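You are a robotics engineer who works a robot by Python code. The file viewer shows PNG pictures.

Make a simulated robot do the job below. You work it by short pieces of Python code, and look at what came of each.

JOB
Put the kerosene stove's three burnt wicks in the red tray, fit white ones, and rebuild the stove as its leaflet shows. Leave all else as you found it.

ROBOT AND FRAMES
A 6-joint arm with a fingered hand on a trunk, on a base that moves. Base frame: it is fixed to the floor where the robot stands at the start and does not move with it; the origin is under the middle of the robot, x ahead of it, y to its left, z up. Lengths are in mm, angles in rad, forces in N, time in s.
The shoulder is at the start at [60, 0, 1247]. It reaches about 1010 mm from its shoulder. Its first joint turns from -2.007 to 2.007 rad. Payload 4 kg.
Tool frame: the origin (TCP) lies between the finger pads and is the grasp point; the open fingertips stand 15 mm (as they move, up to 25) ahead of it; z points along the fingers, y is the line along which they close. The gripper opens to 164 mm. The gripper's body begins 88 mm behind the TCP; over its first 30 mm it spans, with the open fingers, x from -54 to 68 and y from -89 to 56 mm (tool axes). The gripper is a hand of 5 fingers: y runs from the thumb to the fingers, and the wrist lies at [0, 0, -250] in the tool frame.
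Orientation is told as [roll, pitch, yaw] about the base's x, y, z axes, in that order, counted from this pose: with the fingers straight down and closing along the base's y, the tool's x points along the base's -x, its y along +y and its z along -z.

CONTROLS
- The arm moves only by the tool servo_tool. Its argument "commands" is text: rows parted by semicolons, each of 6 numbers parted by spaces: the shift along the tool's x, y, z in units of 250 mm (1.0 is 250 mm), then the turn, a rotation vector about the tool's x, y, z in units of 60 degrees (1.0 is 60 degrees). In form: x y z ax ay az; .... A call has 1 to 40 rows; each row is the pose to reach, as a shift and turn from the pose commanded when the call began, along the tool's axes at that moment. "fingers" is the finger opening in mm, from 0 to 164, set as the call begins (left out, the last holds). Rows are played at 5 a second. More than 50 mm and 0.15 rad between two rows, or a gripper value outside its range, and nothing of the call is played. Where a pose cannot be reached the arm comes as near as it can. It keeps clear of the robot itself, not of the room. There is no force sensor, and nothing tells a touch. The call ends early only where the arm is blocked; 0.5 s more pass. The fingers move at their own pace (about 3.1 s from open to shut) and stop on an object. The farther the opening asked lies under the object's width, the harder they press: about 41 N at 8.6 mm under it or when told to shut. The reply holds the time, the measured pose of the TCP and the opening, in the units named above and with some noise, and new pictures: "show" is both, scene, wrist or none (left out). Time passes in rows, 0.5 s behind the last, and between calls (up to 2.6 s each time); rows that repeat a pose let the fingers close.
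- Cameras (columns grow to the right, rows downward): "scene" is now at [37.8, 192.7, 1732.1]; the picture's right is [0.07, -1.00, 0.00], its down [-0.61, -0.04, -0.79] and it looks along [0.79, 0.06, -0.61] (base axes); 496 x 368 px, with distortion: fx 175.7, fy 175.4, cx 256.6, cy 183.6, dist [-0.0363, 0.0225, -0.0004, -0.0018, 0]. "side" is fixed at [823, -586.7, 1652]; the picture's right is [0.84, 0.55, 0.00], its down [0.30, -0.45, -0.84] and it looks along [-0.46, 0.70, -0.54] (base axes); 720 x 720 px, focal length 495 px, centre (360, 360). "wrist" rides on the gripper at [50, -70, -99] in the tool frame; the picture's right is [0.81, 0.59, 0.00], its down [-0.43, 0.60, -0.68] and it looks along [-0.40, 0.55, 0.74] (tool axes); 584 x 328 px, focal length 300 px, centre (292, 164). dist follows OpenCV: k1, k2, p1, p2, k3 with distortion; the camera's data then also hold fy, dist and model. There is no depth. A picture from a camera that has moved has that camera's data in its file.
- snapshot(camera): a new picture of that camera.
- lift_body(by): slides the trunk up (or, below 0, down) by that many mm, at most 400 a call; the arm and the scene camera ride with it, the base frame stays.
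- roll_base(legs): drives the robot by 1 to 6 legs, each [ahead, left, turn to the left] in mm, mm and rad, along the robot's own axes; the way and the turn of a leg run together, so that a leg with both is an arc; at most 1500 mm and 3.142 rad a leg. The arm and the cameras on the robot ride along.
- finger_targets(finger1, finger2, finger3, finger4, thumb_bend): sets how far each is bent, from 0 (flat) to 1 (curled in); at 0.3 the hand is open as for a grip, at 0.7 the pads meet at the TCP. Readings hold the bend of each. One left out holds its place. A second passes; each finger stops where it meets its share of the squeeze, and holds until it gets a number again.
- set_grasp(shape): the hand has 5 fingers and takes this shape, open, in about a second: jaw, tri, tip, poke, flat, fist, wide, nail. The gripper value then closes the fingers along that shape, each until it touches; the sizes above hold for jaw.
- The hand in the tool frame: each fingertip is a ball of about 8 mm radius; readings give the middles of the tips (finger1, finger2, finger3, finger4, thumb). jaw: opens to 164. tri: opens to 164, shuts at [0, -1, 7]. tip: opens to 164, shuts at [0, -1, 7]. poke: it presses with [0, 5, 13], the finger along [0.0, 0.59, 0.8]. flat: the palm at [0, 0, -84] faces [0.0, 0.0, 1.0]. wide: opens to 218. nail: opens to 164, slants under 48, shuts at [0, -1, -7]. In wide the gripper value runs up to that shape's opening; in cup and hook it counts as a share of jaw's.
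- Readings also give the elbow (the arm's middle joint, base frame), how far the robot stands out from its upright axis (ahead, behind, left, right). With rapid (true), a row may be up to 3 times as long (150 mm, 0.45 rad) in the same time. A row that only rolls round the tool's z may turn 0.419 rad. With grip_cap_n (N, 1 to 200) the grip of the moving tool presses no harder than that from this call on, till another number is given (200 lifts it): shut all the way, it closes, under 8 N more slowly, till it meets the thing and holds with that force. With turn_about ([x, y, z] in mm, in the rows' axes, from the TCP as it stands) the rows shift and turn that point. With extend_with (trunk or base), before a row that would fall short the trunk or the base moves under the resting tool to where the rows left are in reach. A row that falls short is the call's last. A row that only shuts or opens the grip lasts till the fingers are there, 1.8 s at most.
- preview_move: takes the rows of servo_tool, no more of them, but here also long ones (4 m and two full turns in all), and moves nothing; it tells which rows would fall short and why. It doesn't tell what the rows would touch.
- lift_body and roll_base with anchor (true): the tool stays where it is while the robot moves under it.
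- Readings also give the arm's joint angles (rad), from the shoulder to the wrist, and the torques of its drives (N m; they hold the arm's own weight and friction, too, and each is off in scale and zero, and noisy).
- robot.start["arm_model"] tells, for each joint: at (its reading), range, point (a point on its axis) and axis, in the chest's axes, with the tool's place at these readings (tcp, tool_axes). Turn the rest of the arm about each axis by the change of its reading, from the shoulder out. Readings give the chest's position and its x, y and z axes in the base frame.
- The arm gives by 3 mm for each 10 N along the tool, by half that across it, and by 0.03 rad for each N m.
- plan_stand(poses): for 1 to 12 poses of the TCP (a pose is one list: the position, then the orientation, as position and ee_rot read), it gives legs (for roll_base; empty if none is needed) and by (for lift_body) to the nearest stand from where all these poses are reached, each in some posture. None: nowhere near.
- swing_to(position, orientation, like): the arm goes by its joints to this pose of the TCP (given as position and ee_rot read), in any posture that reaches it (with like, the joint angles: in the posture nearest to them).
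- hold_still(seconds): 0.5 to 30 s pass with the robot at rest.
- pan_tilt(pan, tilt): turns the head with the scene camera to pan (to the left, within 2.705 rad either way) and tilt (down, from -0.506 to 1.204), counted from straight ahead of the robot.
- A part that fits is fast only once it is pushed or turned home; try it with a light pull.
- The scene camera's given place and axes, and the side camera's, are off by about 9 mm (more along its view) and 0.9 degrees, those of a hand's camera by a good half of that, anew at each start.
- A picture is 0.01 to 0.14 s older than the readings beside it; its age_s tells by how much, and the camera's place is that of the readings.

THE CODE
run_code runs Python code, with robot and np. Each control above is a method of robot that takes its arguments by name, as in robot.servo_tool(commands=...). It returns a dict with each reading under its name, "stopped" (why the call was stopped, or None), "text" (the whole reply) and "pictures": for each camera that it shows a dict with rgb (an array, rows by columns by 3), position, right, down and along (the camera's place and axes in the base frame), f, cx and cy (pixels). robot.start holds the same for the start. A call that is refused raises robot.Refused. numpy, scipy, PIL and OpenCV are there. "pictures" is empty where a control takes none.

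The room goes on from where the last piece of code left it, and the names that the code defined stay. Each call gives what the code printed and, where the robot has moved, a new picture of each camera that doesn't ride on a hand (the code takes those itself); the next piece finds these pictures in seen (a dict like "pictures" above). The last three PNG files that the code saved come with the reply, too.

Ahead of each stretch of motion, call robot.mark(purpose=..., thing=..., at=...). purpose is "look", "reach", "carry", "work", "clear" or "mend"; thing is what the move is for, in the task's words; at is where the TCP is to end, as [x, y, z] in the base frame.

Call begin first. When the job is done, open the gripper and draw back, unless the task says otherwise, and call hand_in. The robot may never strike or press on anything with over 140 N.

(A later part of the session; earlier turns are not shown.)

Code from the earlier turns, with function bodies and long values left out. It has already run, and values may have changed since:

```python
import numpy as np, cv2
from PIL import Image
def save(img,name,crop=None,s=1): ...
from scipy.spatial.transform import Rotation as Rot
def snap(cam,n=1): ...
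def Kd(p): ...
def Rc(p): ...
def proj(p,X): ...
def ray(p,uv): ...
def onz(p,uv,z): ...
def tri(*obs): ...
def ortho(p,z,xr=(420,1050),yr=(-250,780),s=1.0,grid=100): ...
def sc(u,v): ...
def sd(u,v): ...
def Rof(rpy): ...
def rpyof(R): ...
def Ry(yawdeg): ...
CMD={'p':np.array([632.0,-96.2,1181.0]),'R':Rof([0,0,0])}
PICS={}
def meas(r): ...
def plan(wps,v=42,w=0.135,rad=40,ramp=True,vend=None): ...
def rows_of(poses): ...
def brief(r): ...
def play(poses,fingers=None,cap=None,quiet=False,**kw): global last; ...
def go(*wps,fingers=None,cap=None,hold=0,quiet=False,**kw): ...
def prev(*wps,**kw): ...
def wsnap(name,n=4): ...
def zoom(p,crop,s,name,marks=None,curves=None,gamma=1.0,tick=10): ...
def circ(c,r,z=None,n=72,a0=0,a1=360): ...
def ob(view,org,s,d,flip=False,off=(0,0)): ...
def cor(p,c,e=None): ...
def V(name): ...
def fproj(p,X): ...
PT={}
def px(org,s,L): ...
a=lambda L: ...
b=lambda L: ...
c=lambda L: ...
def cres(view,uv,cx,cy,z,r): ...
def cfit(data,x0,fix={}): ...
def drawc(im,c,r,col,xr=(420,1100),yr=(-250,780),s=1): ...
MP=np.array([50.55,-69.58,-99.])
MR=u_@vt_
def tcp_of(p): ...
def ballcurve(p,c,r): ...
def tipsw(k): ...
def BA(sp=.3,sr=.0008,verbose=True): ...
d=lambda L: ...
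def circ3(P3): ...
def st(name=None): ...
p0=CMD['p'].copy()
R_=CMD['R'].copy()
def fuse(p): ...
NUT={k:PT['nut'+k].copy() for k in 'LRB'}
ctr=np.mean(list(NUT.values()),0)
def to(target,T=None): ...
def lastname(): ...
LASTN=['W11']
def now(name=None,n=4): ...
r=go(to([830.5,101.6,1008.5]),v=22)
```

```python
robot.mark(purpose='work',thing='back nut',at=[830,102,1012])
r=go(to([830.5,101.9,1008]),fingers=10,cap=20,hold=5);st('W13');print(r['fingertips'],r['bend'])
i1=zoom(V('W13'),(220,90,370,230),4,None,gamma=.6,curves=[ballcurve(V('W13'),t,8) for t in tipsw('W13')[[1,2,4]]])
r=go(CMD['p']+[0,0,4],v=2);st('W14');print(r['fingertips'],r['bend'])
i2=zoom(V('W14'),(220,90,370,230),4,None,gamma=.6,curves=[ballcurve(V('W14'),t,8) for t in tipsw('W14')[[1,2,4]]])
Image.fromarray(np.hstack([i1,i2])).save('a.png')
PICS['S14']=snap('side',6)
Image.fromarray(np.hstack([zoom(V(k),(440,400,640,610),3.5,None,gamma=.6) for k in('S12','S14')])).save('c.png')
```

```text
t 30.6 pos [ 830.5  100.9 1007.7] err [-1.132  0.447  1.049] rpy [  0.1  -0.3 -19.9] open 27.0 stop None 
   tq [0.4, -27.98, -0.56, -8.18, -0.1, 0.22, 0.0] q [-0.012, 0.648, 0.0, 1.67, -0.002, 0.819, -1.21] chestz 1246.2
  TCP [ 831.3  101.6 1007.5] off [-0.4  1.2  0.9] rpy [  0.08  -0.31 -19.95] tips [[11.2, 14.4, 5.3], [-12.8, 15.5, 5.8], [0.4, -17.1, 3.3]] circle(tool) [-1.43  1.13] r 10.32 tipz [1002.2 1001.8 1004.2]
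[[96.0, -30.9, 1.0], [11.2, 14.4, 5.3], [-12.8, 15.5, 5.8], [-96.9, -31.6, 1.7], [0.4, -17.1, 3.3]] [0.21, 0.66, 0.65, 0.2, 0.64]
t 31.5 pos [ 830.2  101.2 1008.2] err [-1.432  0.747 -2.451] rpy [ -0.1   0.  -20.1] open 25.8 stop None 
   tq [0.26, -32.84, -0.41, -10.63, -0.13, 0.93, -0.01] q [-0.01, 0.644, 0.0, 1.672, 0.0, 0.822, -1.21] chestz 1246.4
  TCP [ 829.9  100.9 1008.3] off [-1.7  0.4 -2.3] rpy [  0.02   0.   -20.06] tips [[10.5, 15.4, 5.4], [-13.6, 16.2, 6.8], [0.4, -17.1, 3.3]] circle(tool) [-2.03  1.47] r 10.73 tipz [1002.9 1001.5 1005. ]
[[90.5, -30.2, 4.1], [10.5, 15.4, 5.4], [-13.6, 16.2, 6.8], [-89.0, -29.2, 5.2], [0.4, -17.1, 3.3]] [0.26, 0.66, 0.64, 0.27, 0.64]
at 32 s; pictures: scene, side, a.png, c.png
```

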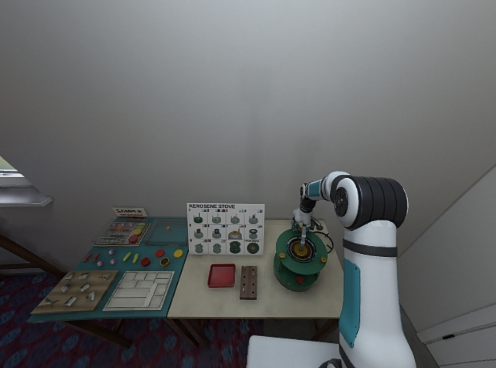

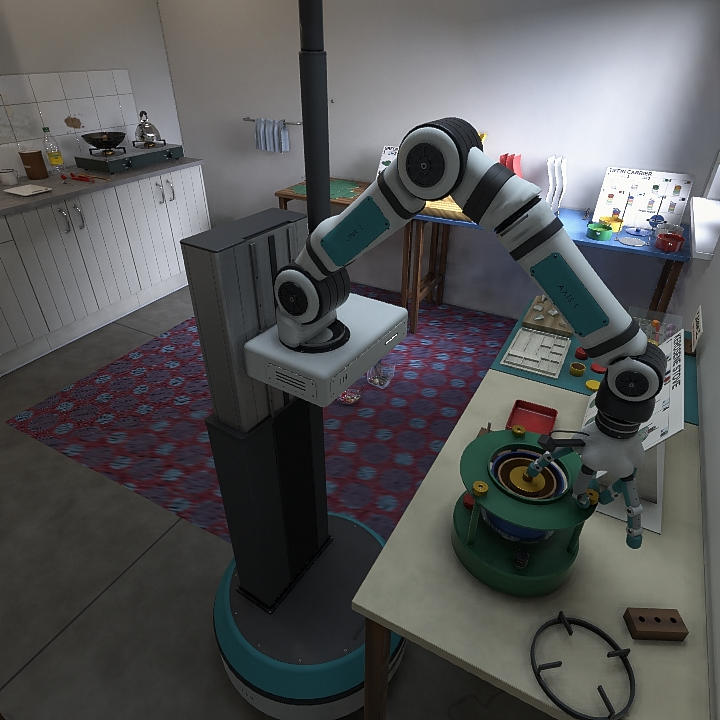

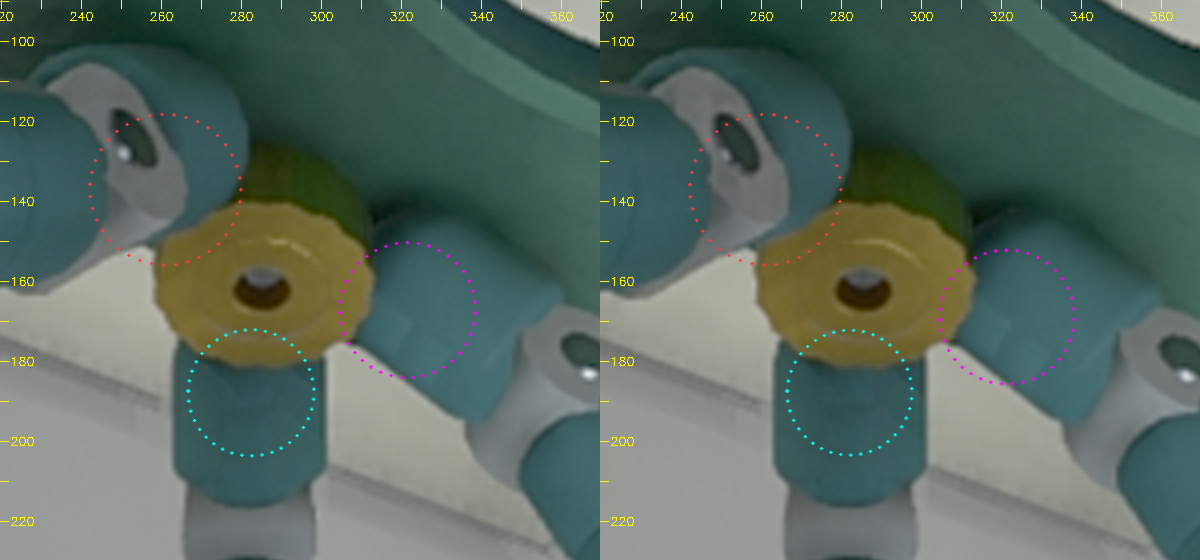

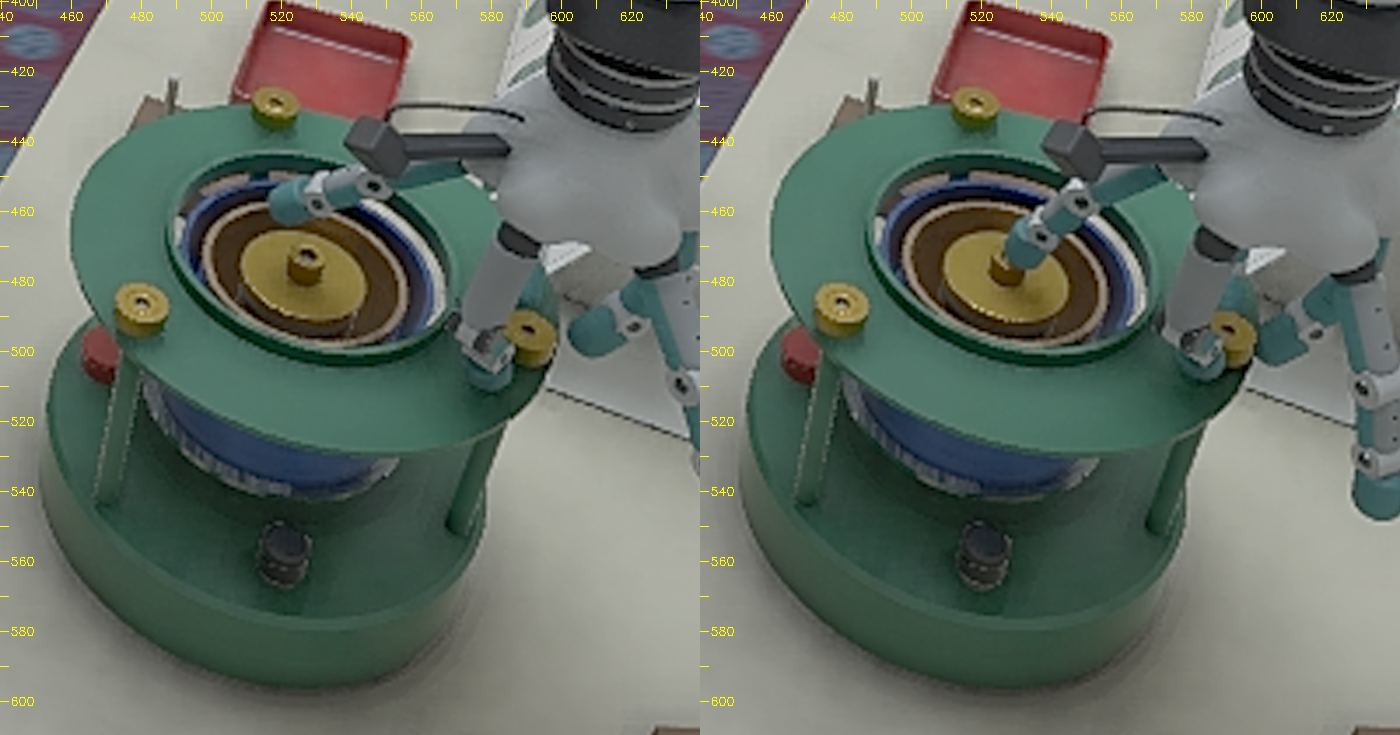

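```python
r=robot.finger_targets(finger1=0,finger4=0);last=r;brief(r);print(r['fingertips'],r['bend'])
ok=max(r['bend'][0],r['bend'][3])<.13
r=go((CMD['p']+[0,0,-2],-20+(30 if ok else 15)));st('W15');print(r['fingertips'],r['bend'])
Image.fromarray(np.hstack([zoom(V(k),(220,90,370,230),4,None,gamma=.6) for k in('W14','W15')])).save('a.png')
PICS['S15']=snap('side',6)
Image.fromarray(np.hstack([zoom(V(k),(440,400,640,610),3.5,None,gamma=.6) for k in('S14','S15')])).save('c.png')
```

```text
t 32.4 pos [ 830.1  101.1 1008.2] err [-1.532  0.647 -2.451] rpy [ -0.1  -0.1 -20.1] open 97.7 stop None 
   tq [0.02, -32.95, -0.36, -10.15, -0.07, 0.88, -0.04] q [-0.01, 0.642, 0.0, 1.674, 0.0, 0.82, -1.21] chestz 1246.5
[[110.4, -35.6, -9.0], [10.5, 15.4, 5.4], [-13.6, 16.2, 6.8], [-109.6, -35.1, -7.9], [0.4, -17.1, 3.3]] [0.08, 0.66, 0.64, 0.09, 0.64]
t 34.1 pos [ 831.5   99.1 1009.2] err [-0.132 -1.353  0.549] rpy [ 0.2 -0.2  9.7] open 98.4 stop None 
   tq [-0.73, -30.53, -0.15, -8.27, 0.17, 0.56, -0.07] q [-0.007, 0.646, 0.0, 1.67, 0.007, 0.82, -1.737] chestz 1246.6
  TCP [ 830.9   99.8 1008.7] off [-0.8 -0.6  0.1] rpy [ 0.21 -0.26  9.61] tips [[8.5, 16.9, 5.0], [-19.2, 10.9, 5.5], [0.6, -14.9, 4.5]] circle(tool) [-2.96  2.87] r 10.12 tipz [1003.8 1003.4 1004.2]
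[[111.3, -35.6, -10.1], [8.5, 16.9, 5.0], [-19.2, 10.9, 5.5], [-109.2, -34.9, -9.0], [0.6, -14.9, 4.5]] [0.06, 0.65, 0.64, 0.09, 0.64]
at 34 s; pictures: scene, side, a.png, c.png
```

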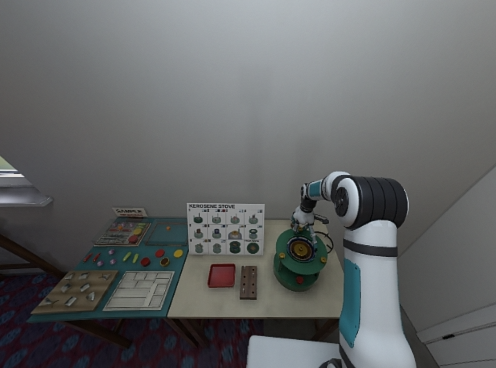

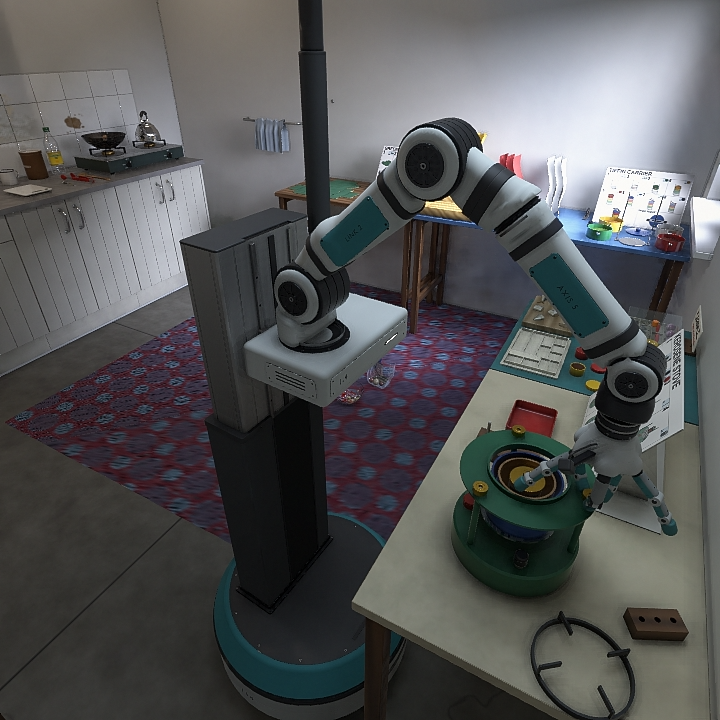

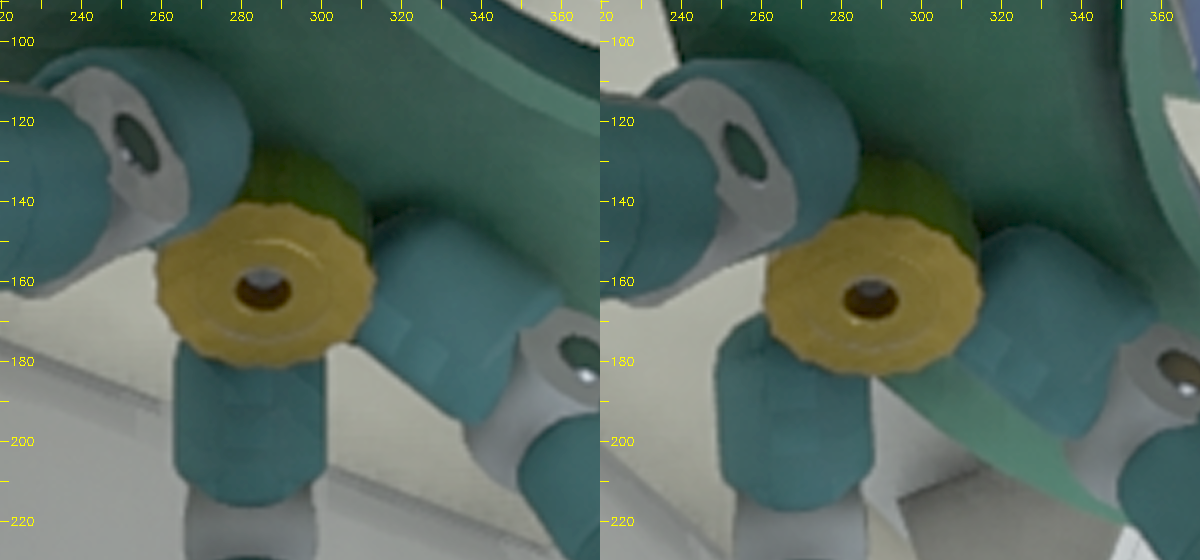

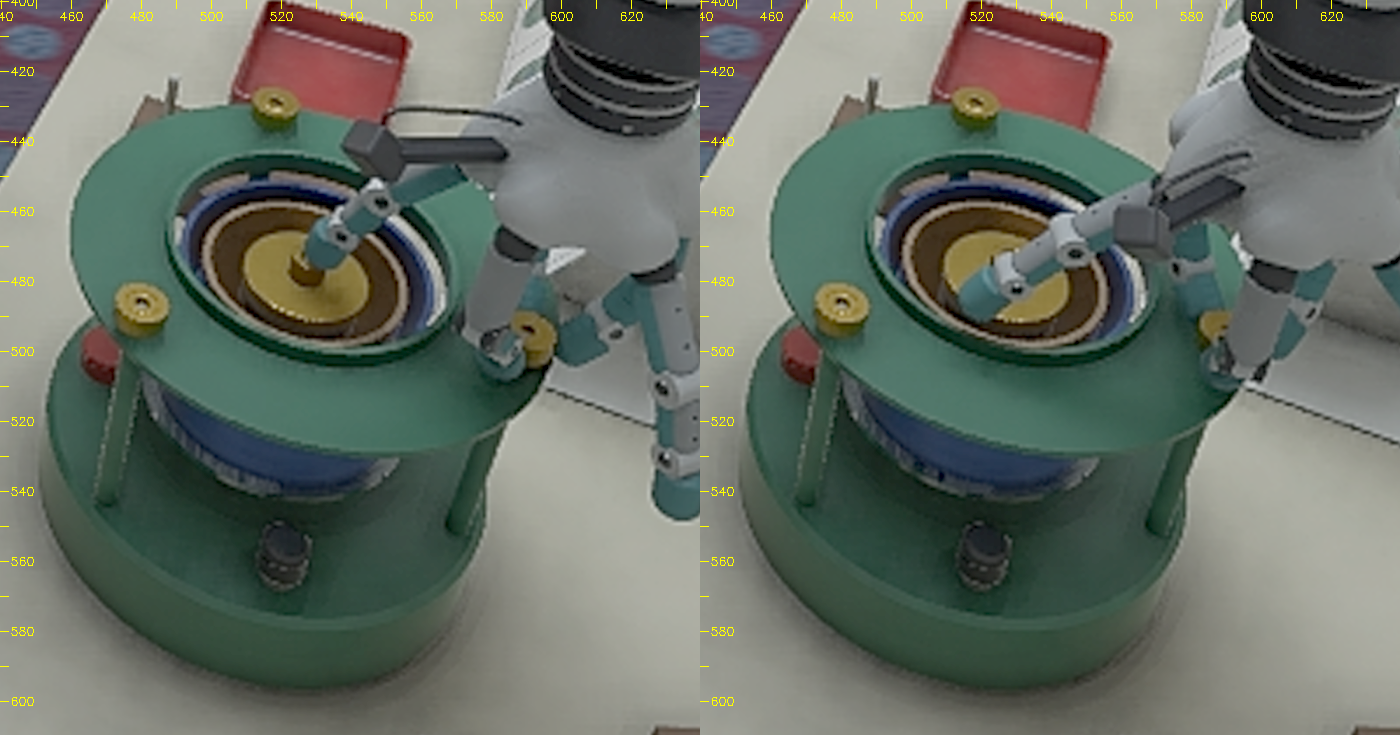

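```python
r=go((CMD['p']+[0,0,2.5],65));st('W16');print(r['fingertips'],r['bend'])
Image.fromarray(np.hstack([zoom(V(k),(245,115,330,195),5.5,None,gamma=.6) for k in('W14','W15','W16')])).save('a.png')
PICS['S16']=snap('side',6)
Image.fromarray(np.hstack([zoom(V(k),(440,400,640,610),3.5,None,gamma=.6) for k in('S15','S16')])).save('c.png')
```

```text
t 36.3 pos [ 833.1  100.7 1008.5] err [ 1.468  0.247 -2.651] rpy [ 0.1  0.2 65.1] open 98.4 stop None 
   tq [-0.04, -33.5, -0.3, -8.19, -0.15, 1.45, 0.04] q [-0.012, 0.646, 0.0, 1.665, -0.003, 0.829, -2.691] chestz 1247.0
  TCP [ 833.   100.3 1008.9] off [ 1.4 -0.1 -2.2] rpy [ 0.05  0.13 64.99] tips [[12.5, 16.0, 5.8], [-14.4, 10.5, 4.9], [0.6, -14.9, 4.5]] circle(tool) [1.23 2.6 ] r 9.51 tipz [1003.2 1004.  1004.4]
[[111.3, -35.6, -10.1], [12.5, 16.0, 5.8], [-14.4, 10.5, 4.9], [-109.2, -34.9, -9.0], [0.6, -14.9, 4.5]] [0.06, 0.64, 0.66, 0.09, 0.64]
at 36 s; pictures: scene, side, a.png, c.png
```

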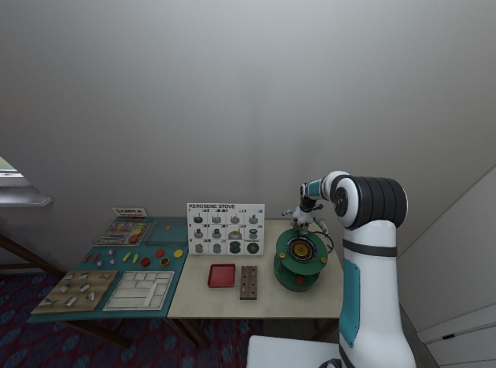

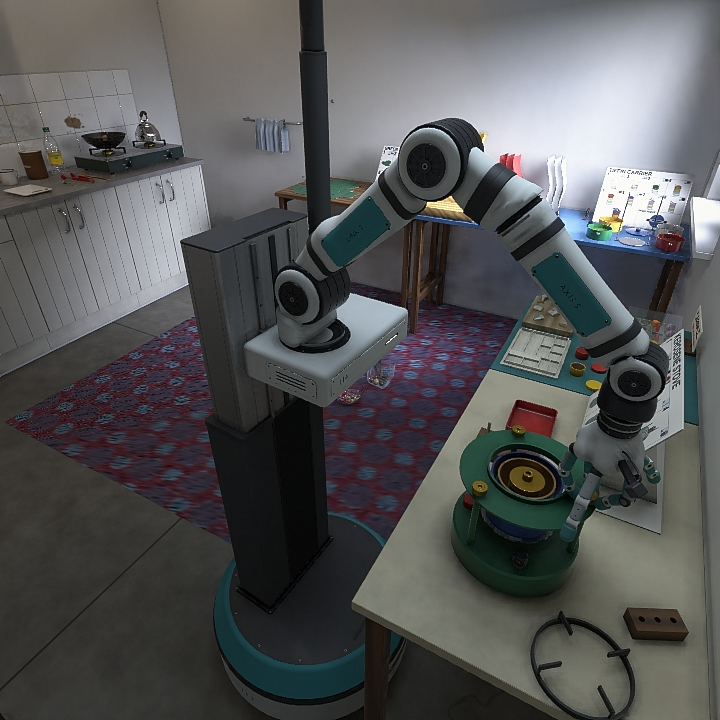

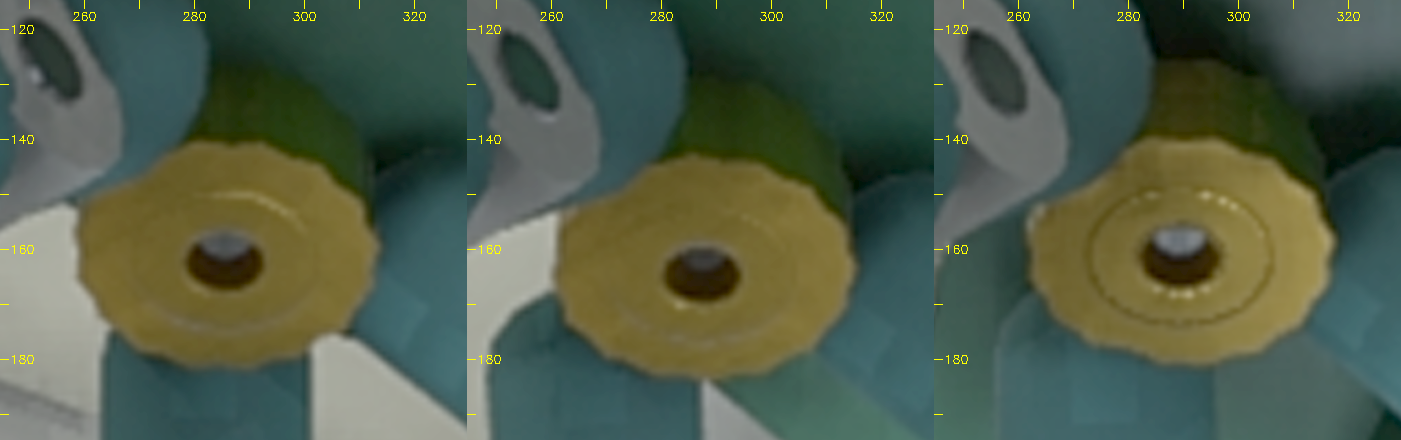

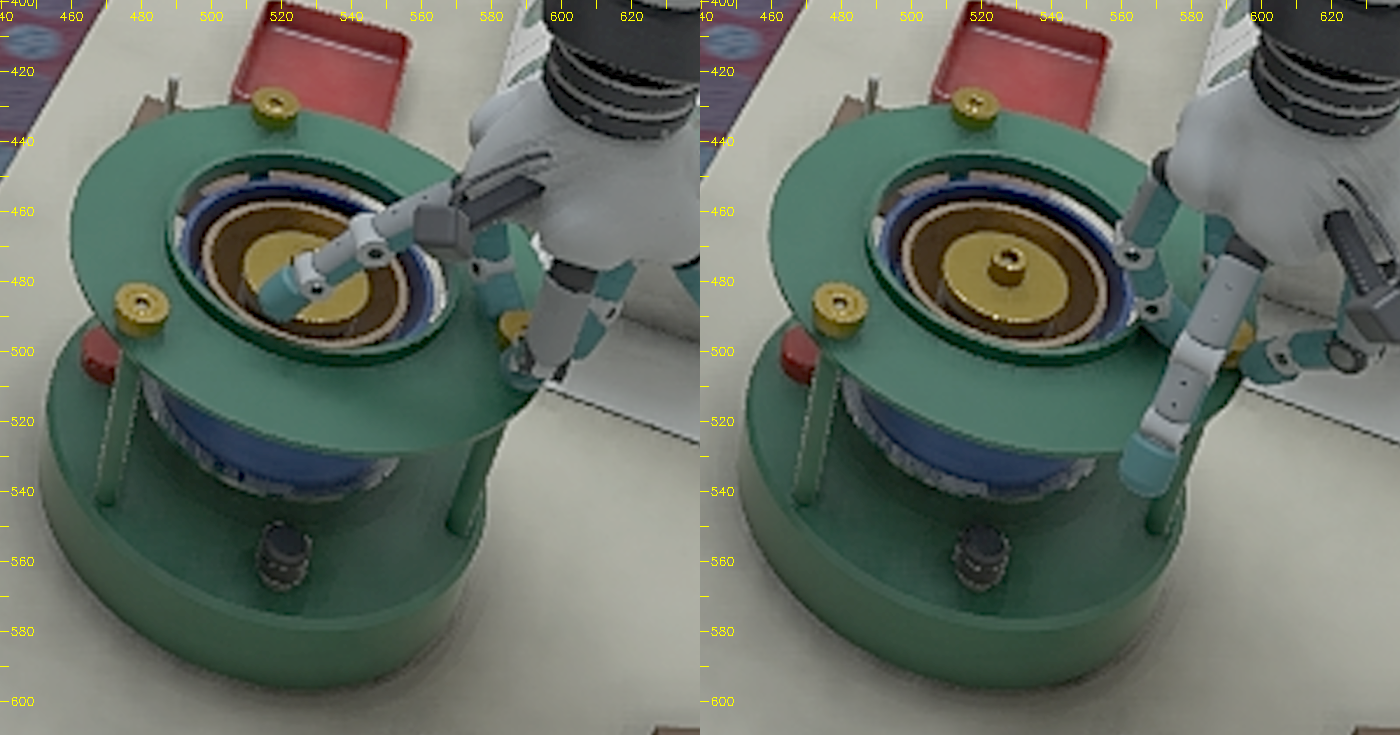

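```python
def tool_ortho(k,zt,c=(0,0),half=17,s=10,gamma=.6):
    p=V(k);T,R=PICS[k]['T'],PICS[k]['Rm'];g=np.arange(-half,half,1/s)
    X,Y=np.meshgrid(g+c[0],g+c[1]);Pn=T+np.stack([X,Y,np.full_like(X,zt)],-1).reshape(-1,3)@R.T
    uv=fproj(p,Pn).reshape(len(g),len(g),2).astype(np.float32)
    im=cv2.remap(p['rgb'],uv[...,0],uv[...,1],cv2.INTER_CUBIC);return (255*(im/255.)**gamma).astype(np.uint8)
Image.fromarray(np.hstack([tool_ortho(k,PICS[k]['T'][2]-1004.4,s=8) for k in('W12','W13','W14','W15','W16')])).save('a.png')
Image.fromarray(np.hstack([zoom(V(k),(272,148,302,174),9,None,gamma=.6,tick=0) for k in('W12','W13','W14','W15','W16')])).save('b.png')
fl=lambda k:PICS[k]['rgb'][::-1,::-1].copy()
Image.fromarray(np.hstack([zoom(fl('W4'),(215,218,285,282),10,None,tick=0,gamma=.8),zoom(fl('W4'),(320,50,400,114),10,None,tick=0,gamma=.8)])).save('c.png')
```

```text
at 36 s; pictures: a.png, b.png, c.png
```

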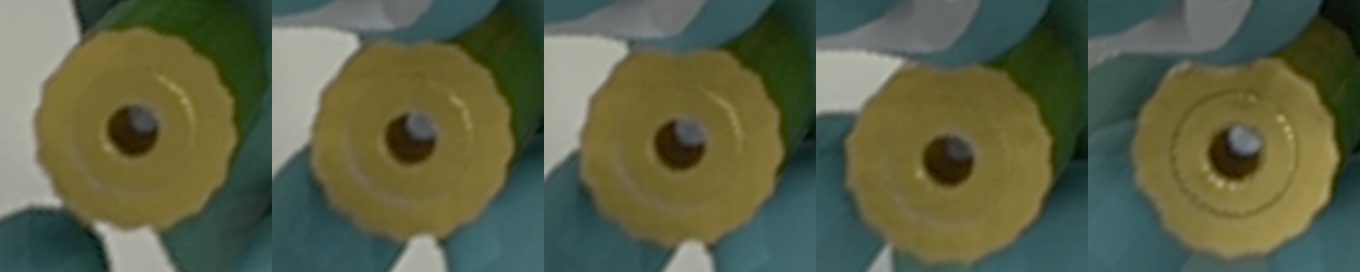

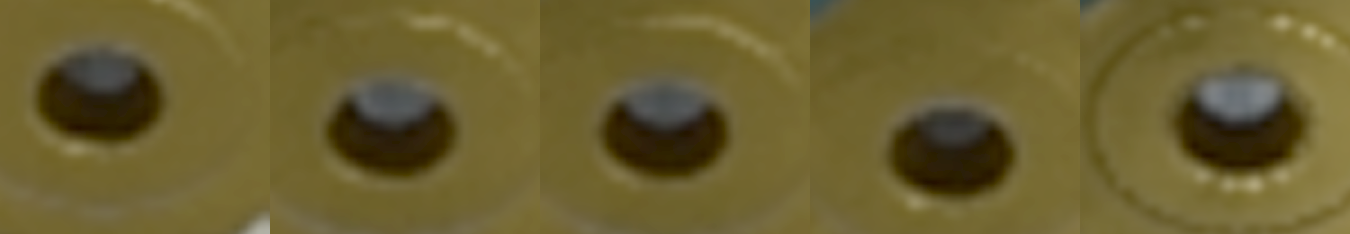

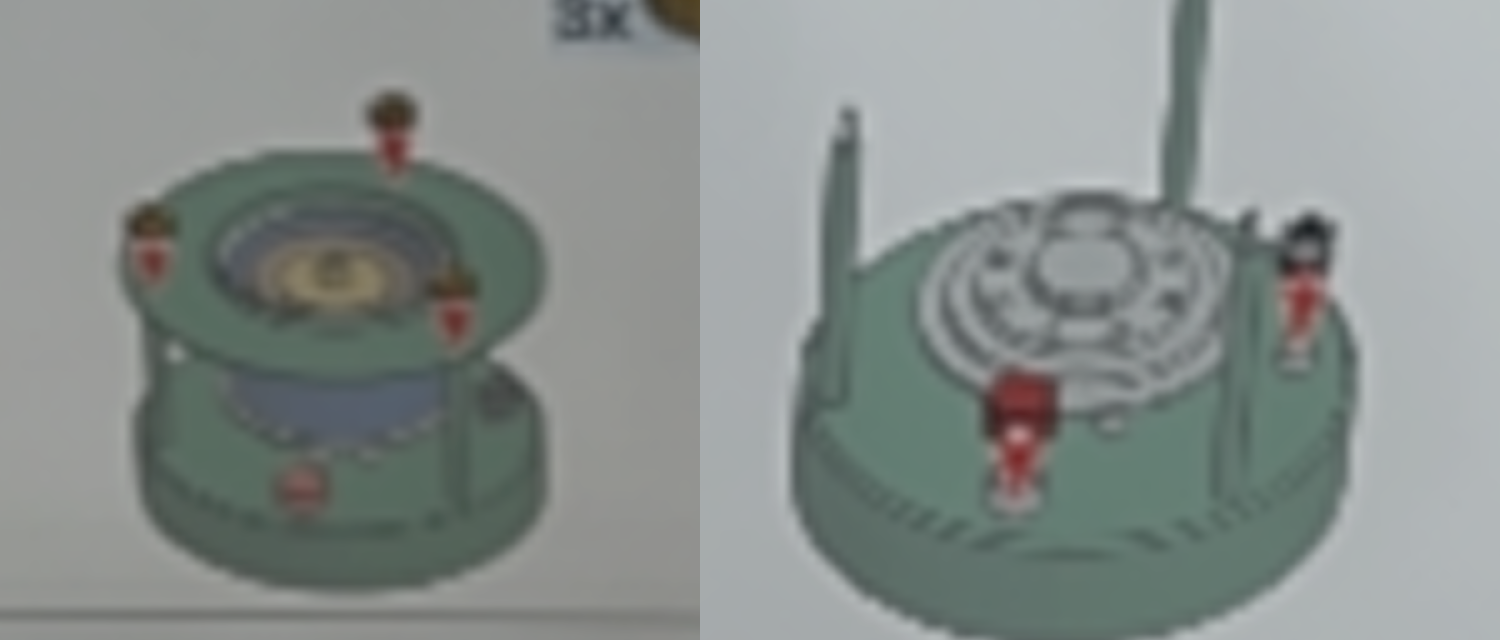

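```python
r=go(CMD['p']+[2,-1,3.5],v=2);st('W17');print(r['fingertips'],r['bend'])
Image.fromarray(np.hstack([zoom(V(k),(220,90,370,230),4,None,gamma=.6) for k in('W16','W17')])).save('a.png')
PICS['S17']=snap('side',6)
Image.fromarray(np.hstack([zoom(V(k),(440,400,640,610),3.5,None,gamma=.6) for k in('S16','S17')])).save('c.png')
def shift(a,b,box):
    x0,y0,x1,y1=box;A=cv2.cvtColor(PICS[a]['rgb'],cv2.COLOR_RGB2GRAY).astype(np.float32);B=cv2.cvtColor(PICS[b]['rgb'],cv2.COLOR_RGB2GRAY).astype(np.float32)
    M=np.float32([[1,0,x0],[0,1,y0]]);cc,M=cv2.findTransformECC(A[y0:y1,x0:x1],B,M,cv2.MOTION_TRANSLATION,(3,100,1e-6),None,1);return (M[:,2]-[x0,y0]).round(2),round(cc,3)
for k in('S12','S14','S15','S16','S17'): print(k,'nutR',shift('S11',k,(468,476,492,500)),'tank',shift('S11',k,(448,540,500,595)),'knobblack',shift('S11',k,(508,545,534,572)),'table',shift('S11',k,(615,600,695,645)))
```

```text
t 37.2 pos [ 831.5  100.2 1011.5] err [-2.132  0.747 -3.151] rpy [ 0.1  0.2 65.2] open 98.4 stop None 
   tq [0.65, -36.17, -0.49, -11.19, -0.06, 1.16, 0.02] q [-0.01, 0.644, 0.0, 1.663, -0.003, 0.834, -2.693] chestz 1247.0
  TCP [ 832.   100.6 1011.3] off [-1.6  1.1 -3.3] rpy [ 0.08  0.19 65.14] tips [[11.8, 17.0, 6.0], [-12.4, 11.8, 5.1], [0.6, -14.9, 4.5]] circle(tool) [2.27 2.43] r 9.41 tipz [1005.4 1006.2 1006.8]
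[[111.3, -35.6, -10.1], [11.8, 17.0, 6.0], [-12.4, 11.8, 5.1], [-109.2, -34.9, -9.0], [0.6, -14.9, 4.5]] [0.06, 0.64, 0.66, 0.09, 0.64]
S12 nutR (array([-0.01, -0.  ]), 0.991) tank (array([-0.06,  0.  ]), 0.999) knobblack (array([ 0.06, -0.03]), 0.958) table (array([-0.02, -0.  ]), 0.999)
S14 nutR (array([-0.01,  0.01]), 0.994) tank (array([-0.03, -0.03]), 1.0) knobblack (array([0.01, 0.03]), 0.972) table (array([-0.02,  0.  ]), 1.0)
S15 nutR (array([-0.05,  0.01]), 0.995) tank (array([-0.03, -0.02]), 0.999) knobblack (array([-0.04,  0.  ]), 0.957) table (array([-0.02, -0.03]), 0.999)
S16 nutR (array([-0.53, -0.09]), 0.96) tank (array([-0.46, -0.08]), 0.998) knobblack (array([-0.73,  0.14]), 0.79) table (array([ 0.01, -0.01]), 0.999)
S17 nutR (array([-1.02, -0.28]), 0.944) tank (array([-0.58, -0.02]), 0.998) knobblack (array([-1.  ,  0.03]), 0.891) table (array([ 0.02, -0.03]), 0.999)
at 37 s; pictures: scene, side, a.png, c.png
```

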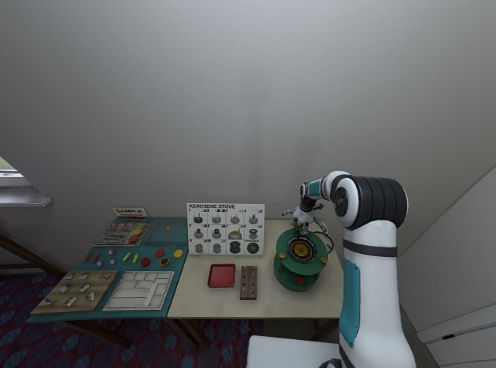

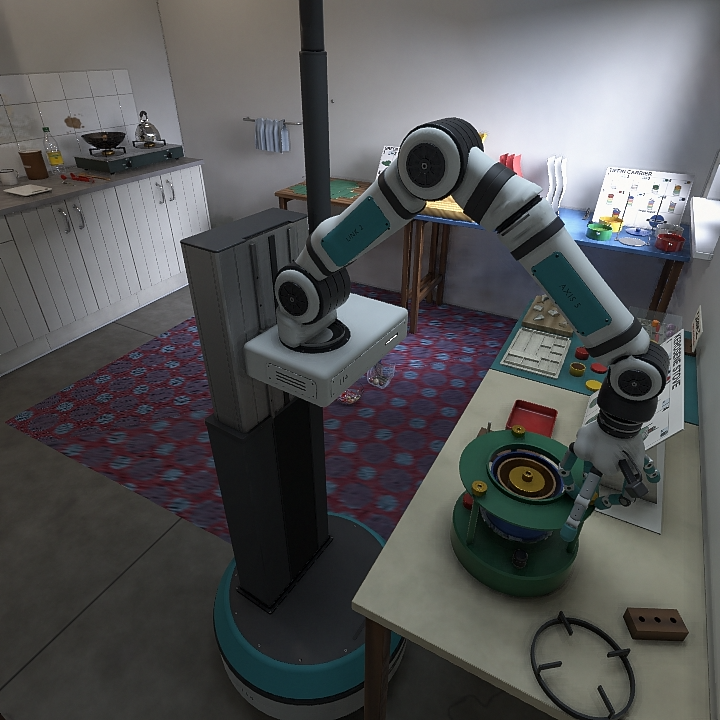

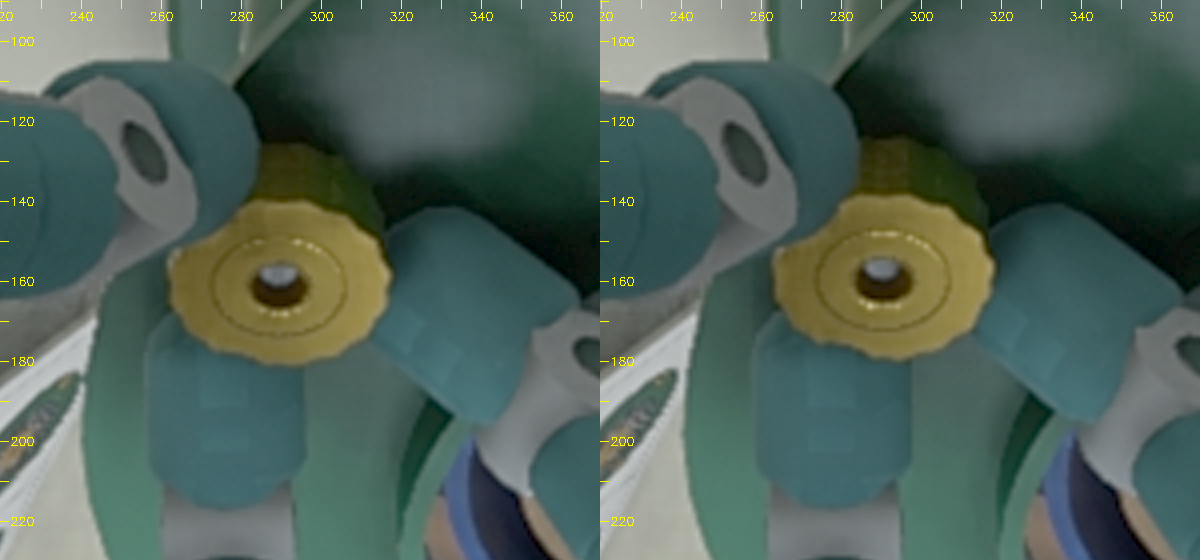

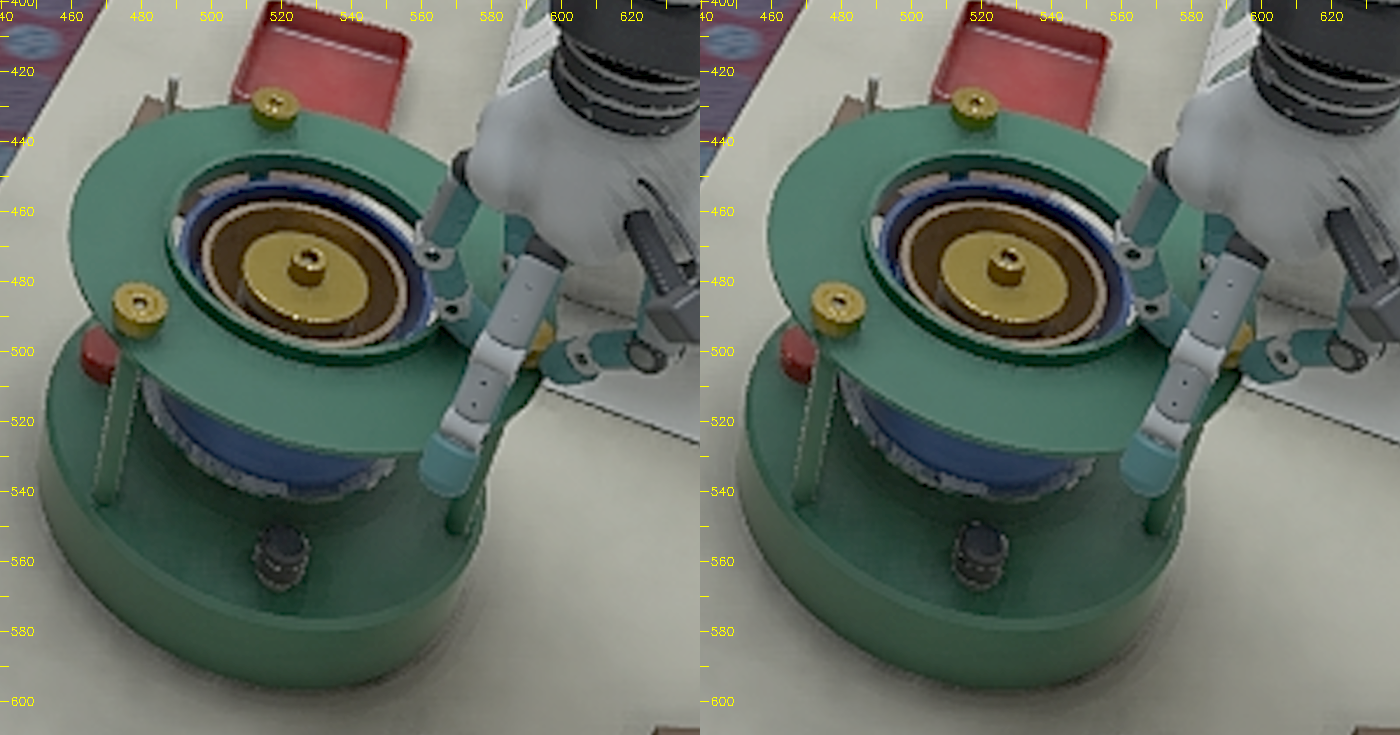

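```python
r=go(CMD['p']+[-1,0,-6.5],v=4);st('W18');print(r['fingertips'],r['bend'])
PICS['S18']=snap('side',6)
for k in('S18',): print(k,'nutR',shift('S11',k,(468,476,492,500)),'tank',shift('S11',k,(448,540,500,595)),'knobblack',shift('S11',k,(508,545,534,572)),'nutL',shift('S0' if 'S0' in PICS else 'S',k,(506,420,530,440)))
from scipy.ndimage import map_coordinates
def nutpolar(k,ztop=1004.4,c0=None,show=False):
    p=V(k);T,R=PICS[k]['T'],PICS[k]['Rm'];img=p['rgb'].astype(float)
    yel=(img[...,0]-img[...,2])
    c_=np.array([T[0],T[1],ztop]) if c0 is None else np.array([c0[0],c0[1],ztop])
    a=np.radians(np.arange(0,360,1.5));rr=np.arange(6,18,.1)
    for it in range(4):
        Pn=c_+np.stack([rr[None]*np.cos(a)[:,None],rr[None]*np.sin(a)[:,None],np.zeros((len(a),len(rr)))],-1).reshape(-1,3)
        uv=fproj(p,Pn);Y=map_coordinates(img[...,0],[uv[:,1],uv[:,0]],order=3).reshape(len(a),-1)
        Y2=map_coordinates(yel,[uv[:,1],uv[:,0]],order=3).reshape(len(a),-1)
        g=-np.gradient(Y2,axis=1);g[:,rr<9.6]=0;g[:,rr>15.5]=0;e=rr[g.argmax(1)]
        A=np.c_[np.ones(len(a)),np.cos(a),np.sin(a)];w=np.ones(len(a))
        for j in range(8):
            x=np.linalg.lstsq(A*w[:,None],e*w,rcond=None)[0];res=e-A@x;w=1/np.sqrt(1+(res/.4)**4)
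        c_[:2]+=x[1:]
    return c_,x[0],a,res,w
import matplotlib;matplotlib.use('Agg');import matplotlib.pyplot as plt
fig,ax=plt.subplots(7,1,figsize=(12,10))
for i,k in enumerate(('W12','W13','W14','W15','W16','W17','W18')):
    c_,r_,a,res,w=nutpolar(k,1004.4 if k!='W17' else 1006.8);ax[i].plot(np.degrees(a),res);ax[i].set_ylim(-1,1);ax[i].set_ylabel(k)
    F_=[(w*np.clip(res,-.6,.6)*np.exp(-1j*n*a)).mean()*2 for n in range(8,26)];n=8+int(np.argmax(np.abs(F_)))
    print(k,c_.round(2),round(r_,2),'N',n,'amp %.2f'%abs(F_[n-8]),'phase',round((-np.degrees(np.angle(F_[n-8]))/n)%(360/n),1),'yaw',np.degrees(rpyof(PICS[k]['Rm'])[2]).round(1))
plt.savefig('a.png')
```

```text
t 38.0 pos [ 832.4   99.2 1008.9] err [-0.232 -0.253  0.749] rpy [-0.1  0.2 65.2] open 98.4 stop None 
   tq [0.51, -25.96, -0.45, -5.76, -0.12, 1.03, 0.01] q [-0.01, 0.649, 0.0, 1.662, -0.003, 0.827, -2.693] chestz 1247.6
  TCP [ 832.6   99.7 1009.3] off [-0.1  0.3  1.2] rpy [-0.07  0.17 65.14] tips [[11.8, 17.0, 6.0], [-12.1, 12.2, 4.1], [0.6, -14.9, 4.5]] circle(tool) [2.3  2.42] r 9.4 tipz [1003.3 1005.2 1004.9]
[[111.3, -35.6, -10.1], [11.8, 17.0, 6.0], [-12.1, 12.2, 4.1], [-109.2, -34.9, -9.0], [0.6, -14.9, 4.5]] [0.06, 0.64, 0.66, 0.09, 0.64]
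S18 nutR (array([-0.86, -0.19]), 0.959) tank (array([-0.62,  0.05]), 0.998) knobblack (array([-1.06,  0.18]), 0.742) nutL (array([0.04, 0.14]), 0.866)
Traceback (most recent call last):
  File "code31", line 21, in <module>
    import matplotlib;matplotlib.use('Agg');import matplotlib.pyplot as plt
    ^^^^^^^^^^^^^^^^^
ModuleNotFoundError: No module named 'matplotlib'
at 38 s; pictures: scene, side
```

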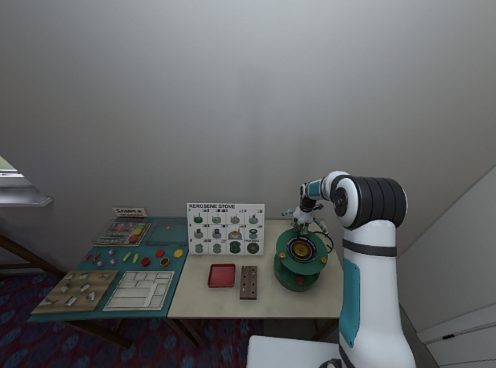

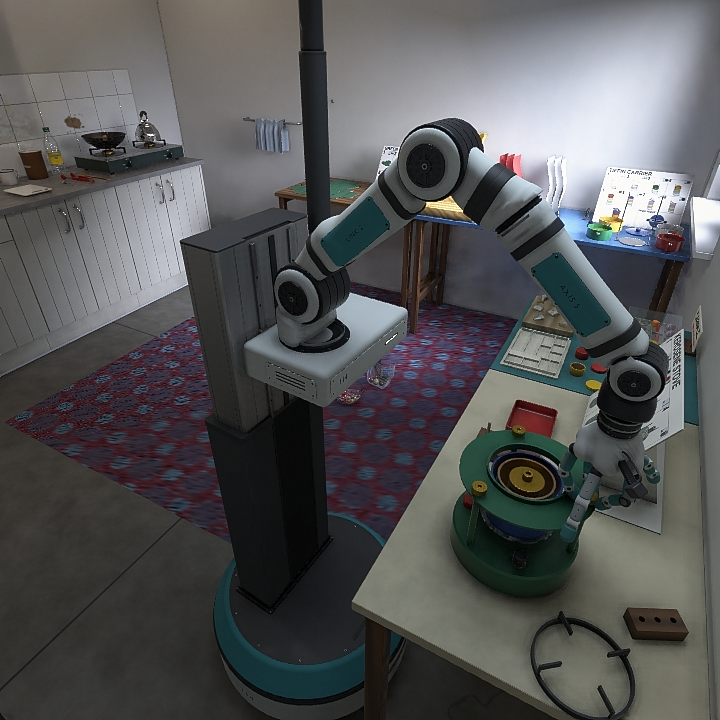

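```python
ims=[]
for i,k in enumerate(('W11','W12','W13','W14','W15','W16','W17','W18')):
    c_,r_,a,res,w=nutpolar(k,1004.4 if k!='W17' else 1006.8,c0=(830.5,101))
    im=np.full((90,1440,3),255,np.uint8);cv2.polylines(im,[np.c_[np.degrees(a)*4,45-np.clip(res,-1,1)*44].astype(np.int32)],False,(0,0,0));cv2.putText(im,k,(2,12),0,.5,(255,0,0));ims.append(im)
    F_=[(w*np.clip(res,-.6,.6)*np.exp(-1j*n*a)).mean()*2 for n in range(8,26)];n=8+int(np.argmax(np.abs(F_)))
    print(k,c_.round(2),round(r_,2),'N',n,'amp %.2f'%abs(F_[n-8]),'phase',round((-np.degrees(np.angle(F_[n-8]))/n)%(360/n),1),'yaw',np.degrees(rpyof(PICS[k]['Rm'])[2]).round(1))
Image.fromarray(np.vstack(ims)).save('a.png')
Image.fromarray(np.hstack([zoom(V(k),(245,115,330,195),5.5,None,gamma=.6) for k in('W12','W16','W18')])).save('b.png')
```

```text
W11 [ 830.69  101.72 1004.4 ] 12.56 N 16 amp 0.10 phase 19.6 yaw -19.8
W12 [ 830.55  101.52 1004.4 ] 12.49 N 16 amp 0.16 phase 20.4 yaw -19.8
W13 [ 830.88  102.06 1004.4 ] 12.58 N 16 amp 0.10 phase 20.2 yaw -19.9
W14 [ 830.07  101.89 1004.4 ] 12.56 N 16 amp 0.10 phase 20.6 yaw -20.1
W15 [ 830.77  102.84 1004.4 ] 12.8 N 16 amp 0.09 phase 21.7 yaw 9.6
W16 [ 830.56   99.91 1004.4 ] 12.75 N 16 amp 0.13 phase 15.7 yaw 65.0
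W17 [ 829.63   99.02 1006.8 ] 12.63 N 16 amp 0.13 phase 17.1 yaw 65.1
W18 [ 829.5    99.35 1004.4 ] 12.82 N 16 amp 0.13 phase 16.7 yaw 65.1
at 38 s; pictures: a.png, b.png
```

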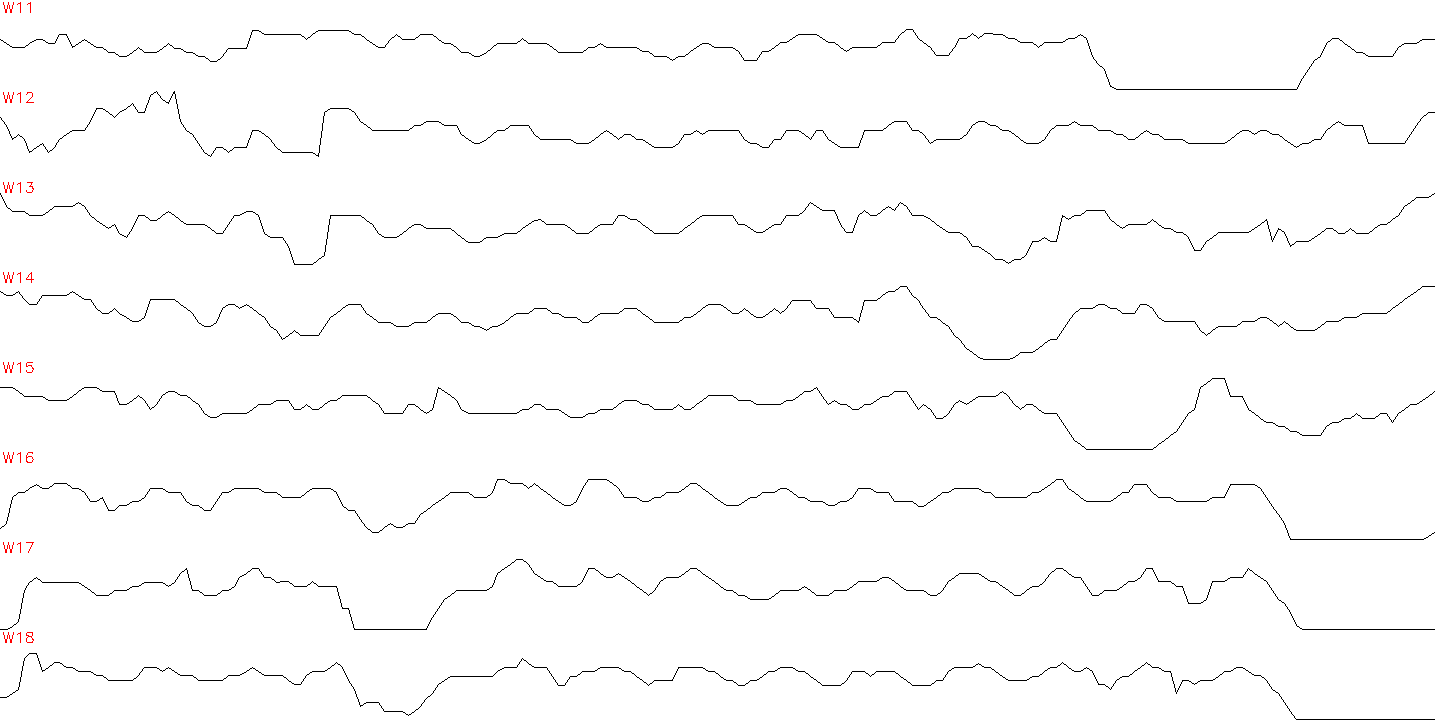

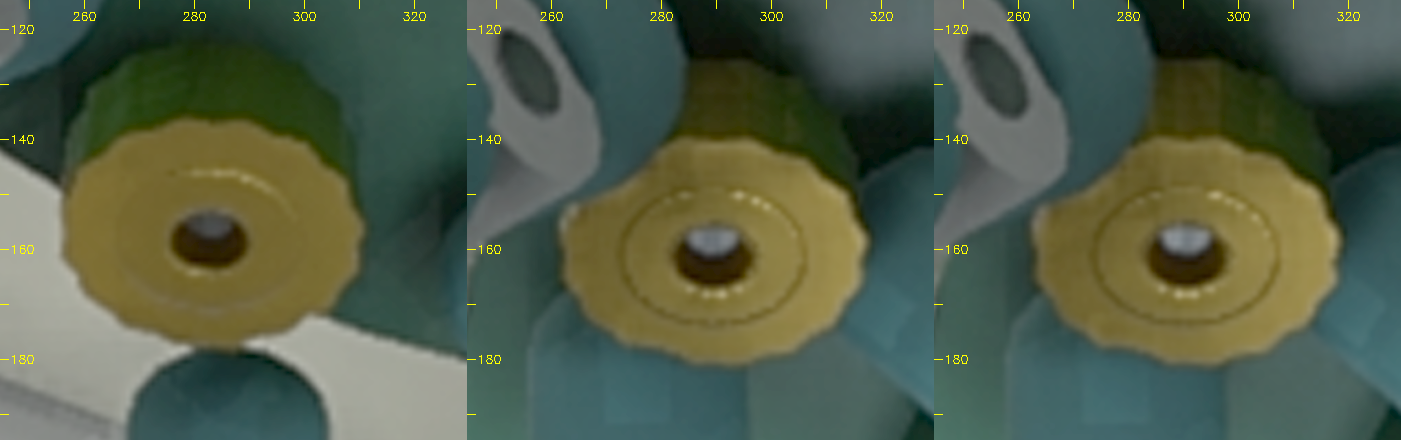

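```python
YAW=[65.]
def roll(y0,y1,p=None,step=23.):
    p=CMD['p'] if p is None else np.array(p,float);n=max(1,int(np.ceil(abs(y1-y0)/step)))
    if n>3: w_=np.ones(n+1);w_[0]=w_[-1]=.5
    else: w_=np.ones(n)
    return [(p.copy(),Ry(y0+(y1-y0)*f)) for f in np.cumsum(w_)/w_.sum()]
robot.mark(purpose='work',thing='back nut',at=[830,100,1008])
p0=CMD['p'].copy();pc=to([829.8,99.8,1009.3]);up=pc+[0,0,6]
r=play([(p0,Ry(65)),(pc,Ry(65)),(up,Ry(65))]+roll(65,-248,up)+[(pc,Ry(-248))],fingers=35);st('W19')
PICS['S19']=snap('side',8)
c_,r_,a,res,w=nutpolar('W19',1004.4,c0=(830,100));print(c_,r_)
Image.fromarray(np.hstack([zoom(V(k),(220,90,370,230),4,None,gamma=.6) for k in('W12','W19')])).save('a.png')
Image.fromarray(np.hstack([zoom(V(k),(560,465,620,525),10,None,gamma=.6) for k in('S','S19')])).save('c.png')
```

```text
t 43.1 pos [ 828.7   99.9 1009.7] err [-1.179  0.376  1.582] rpy [  0.3  -0.1 111.9] open 35.0 stop None 
   tq [-0.39, -25.6, -0.48, -7.74, 0.15, 0.07, 0.05] q [-0.01, 0.646, 0.0, 1.667, 0.0, 0.834, 2.77] chestz 1246.5
  TCP [ 828.6   99.7 1009.8] off [-1.3  0.2  1.7] rpy [  0.34  -0.09 111.94] tips [[15.5, 20.1, 7.3], [-13.6, 18.5, 6.2], [-0.3, -25.2, 6.3]] circle(tool) [ 2.04 -0.61] r 16.7 tipz [1002.6 1003.8 1003.4]
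[ 829.241   99.161 1004.4  ] 12.769581423687413
at 43 s; pictures: scene, side, a.png, c.png
```

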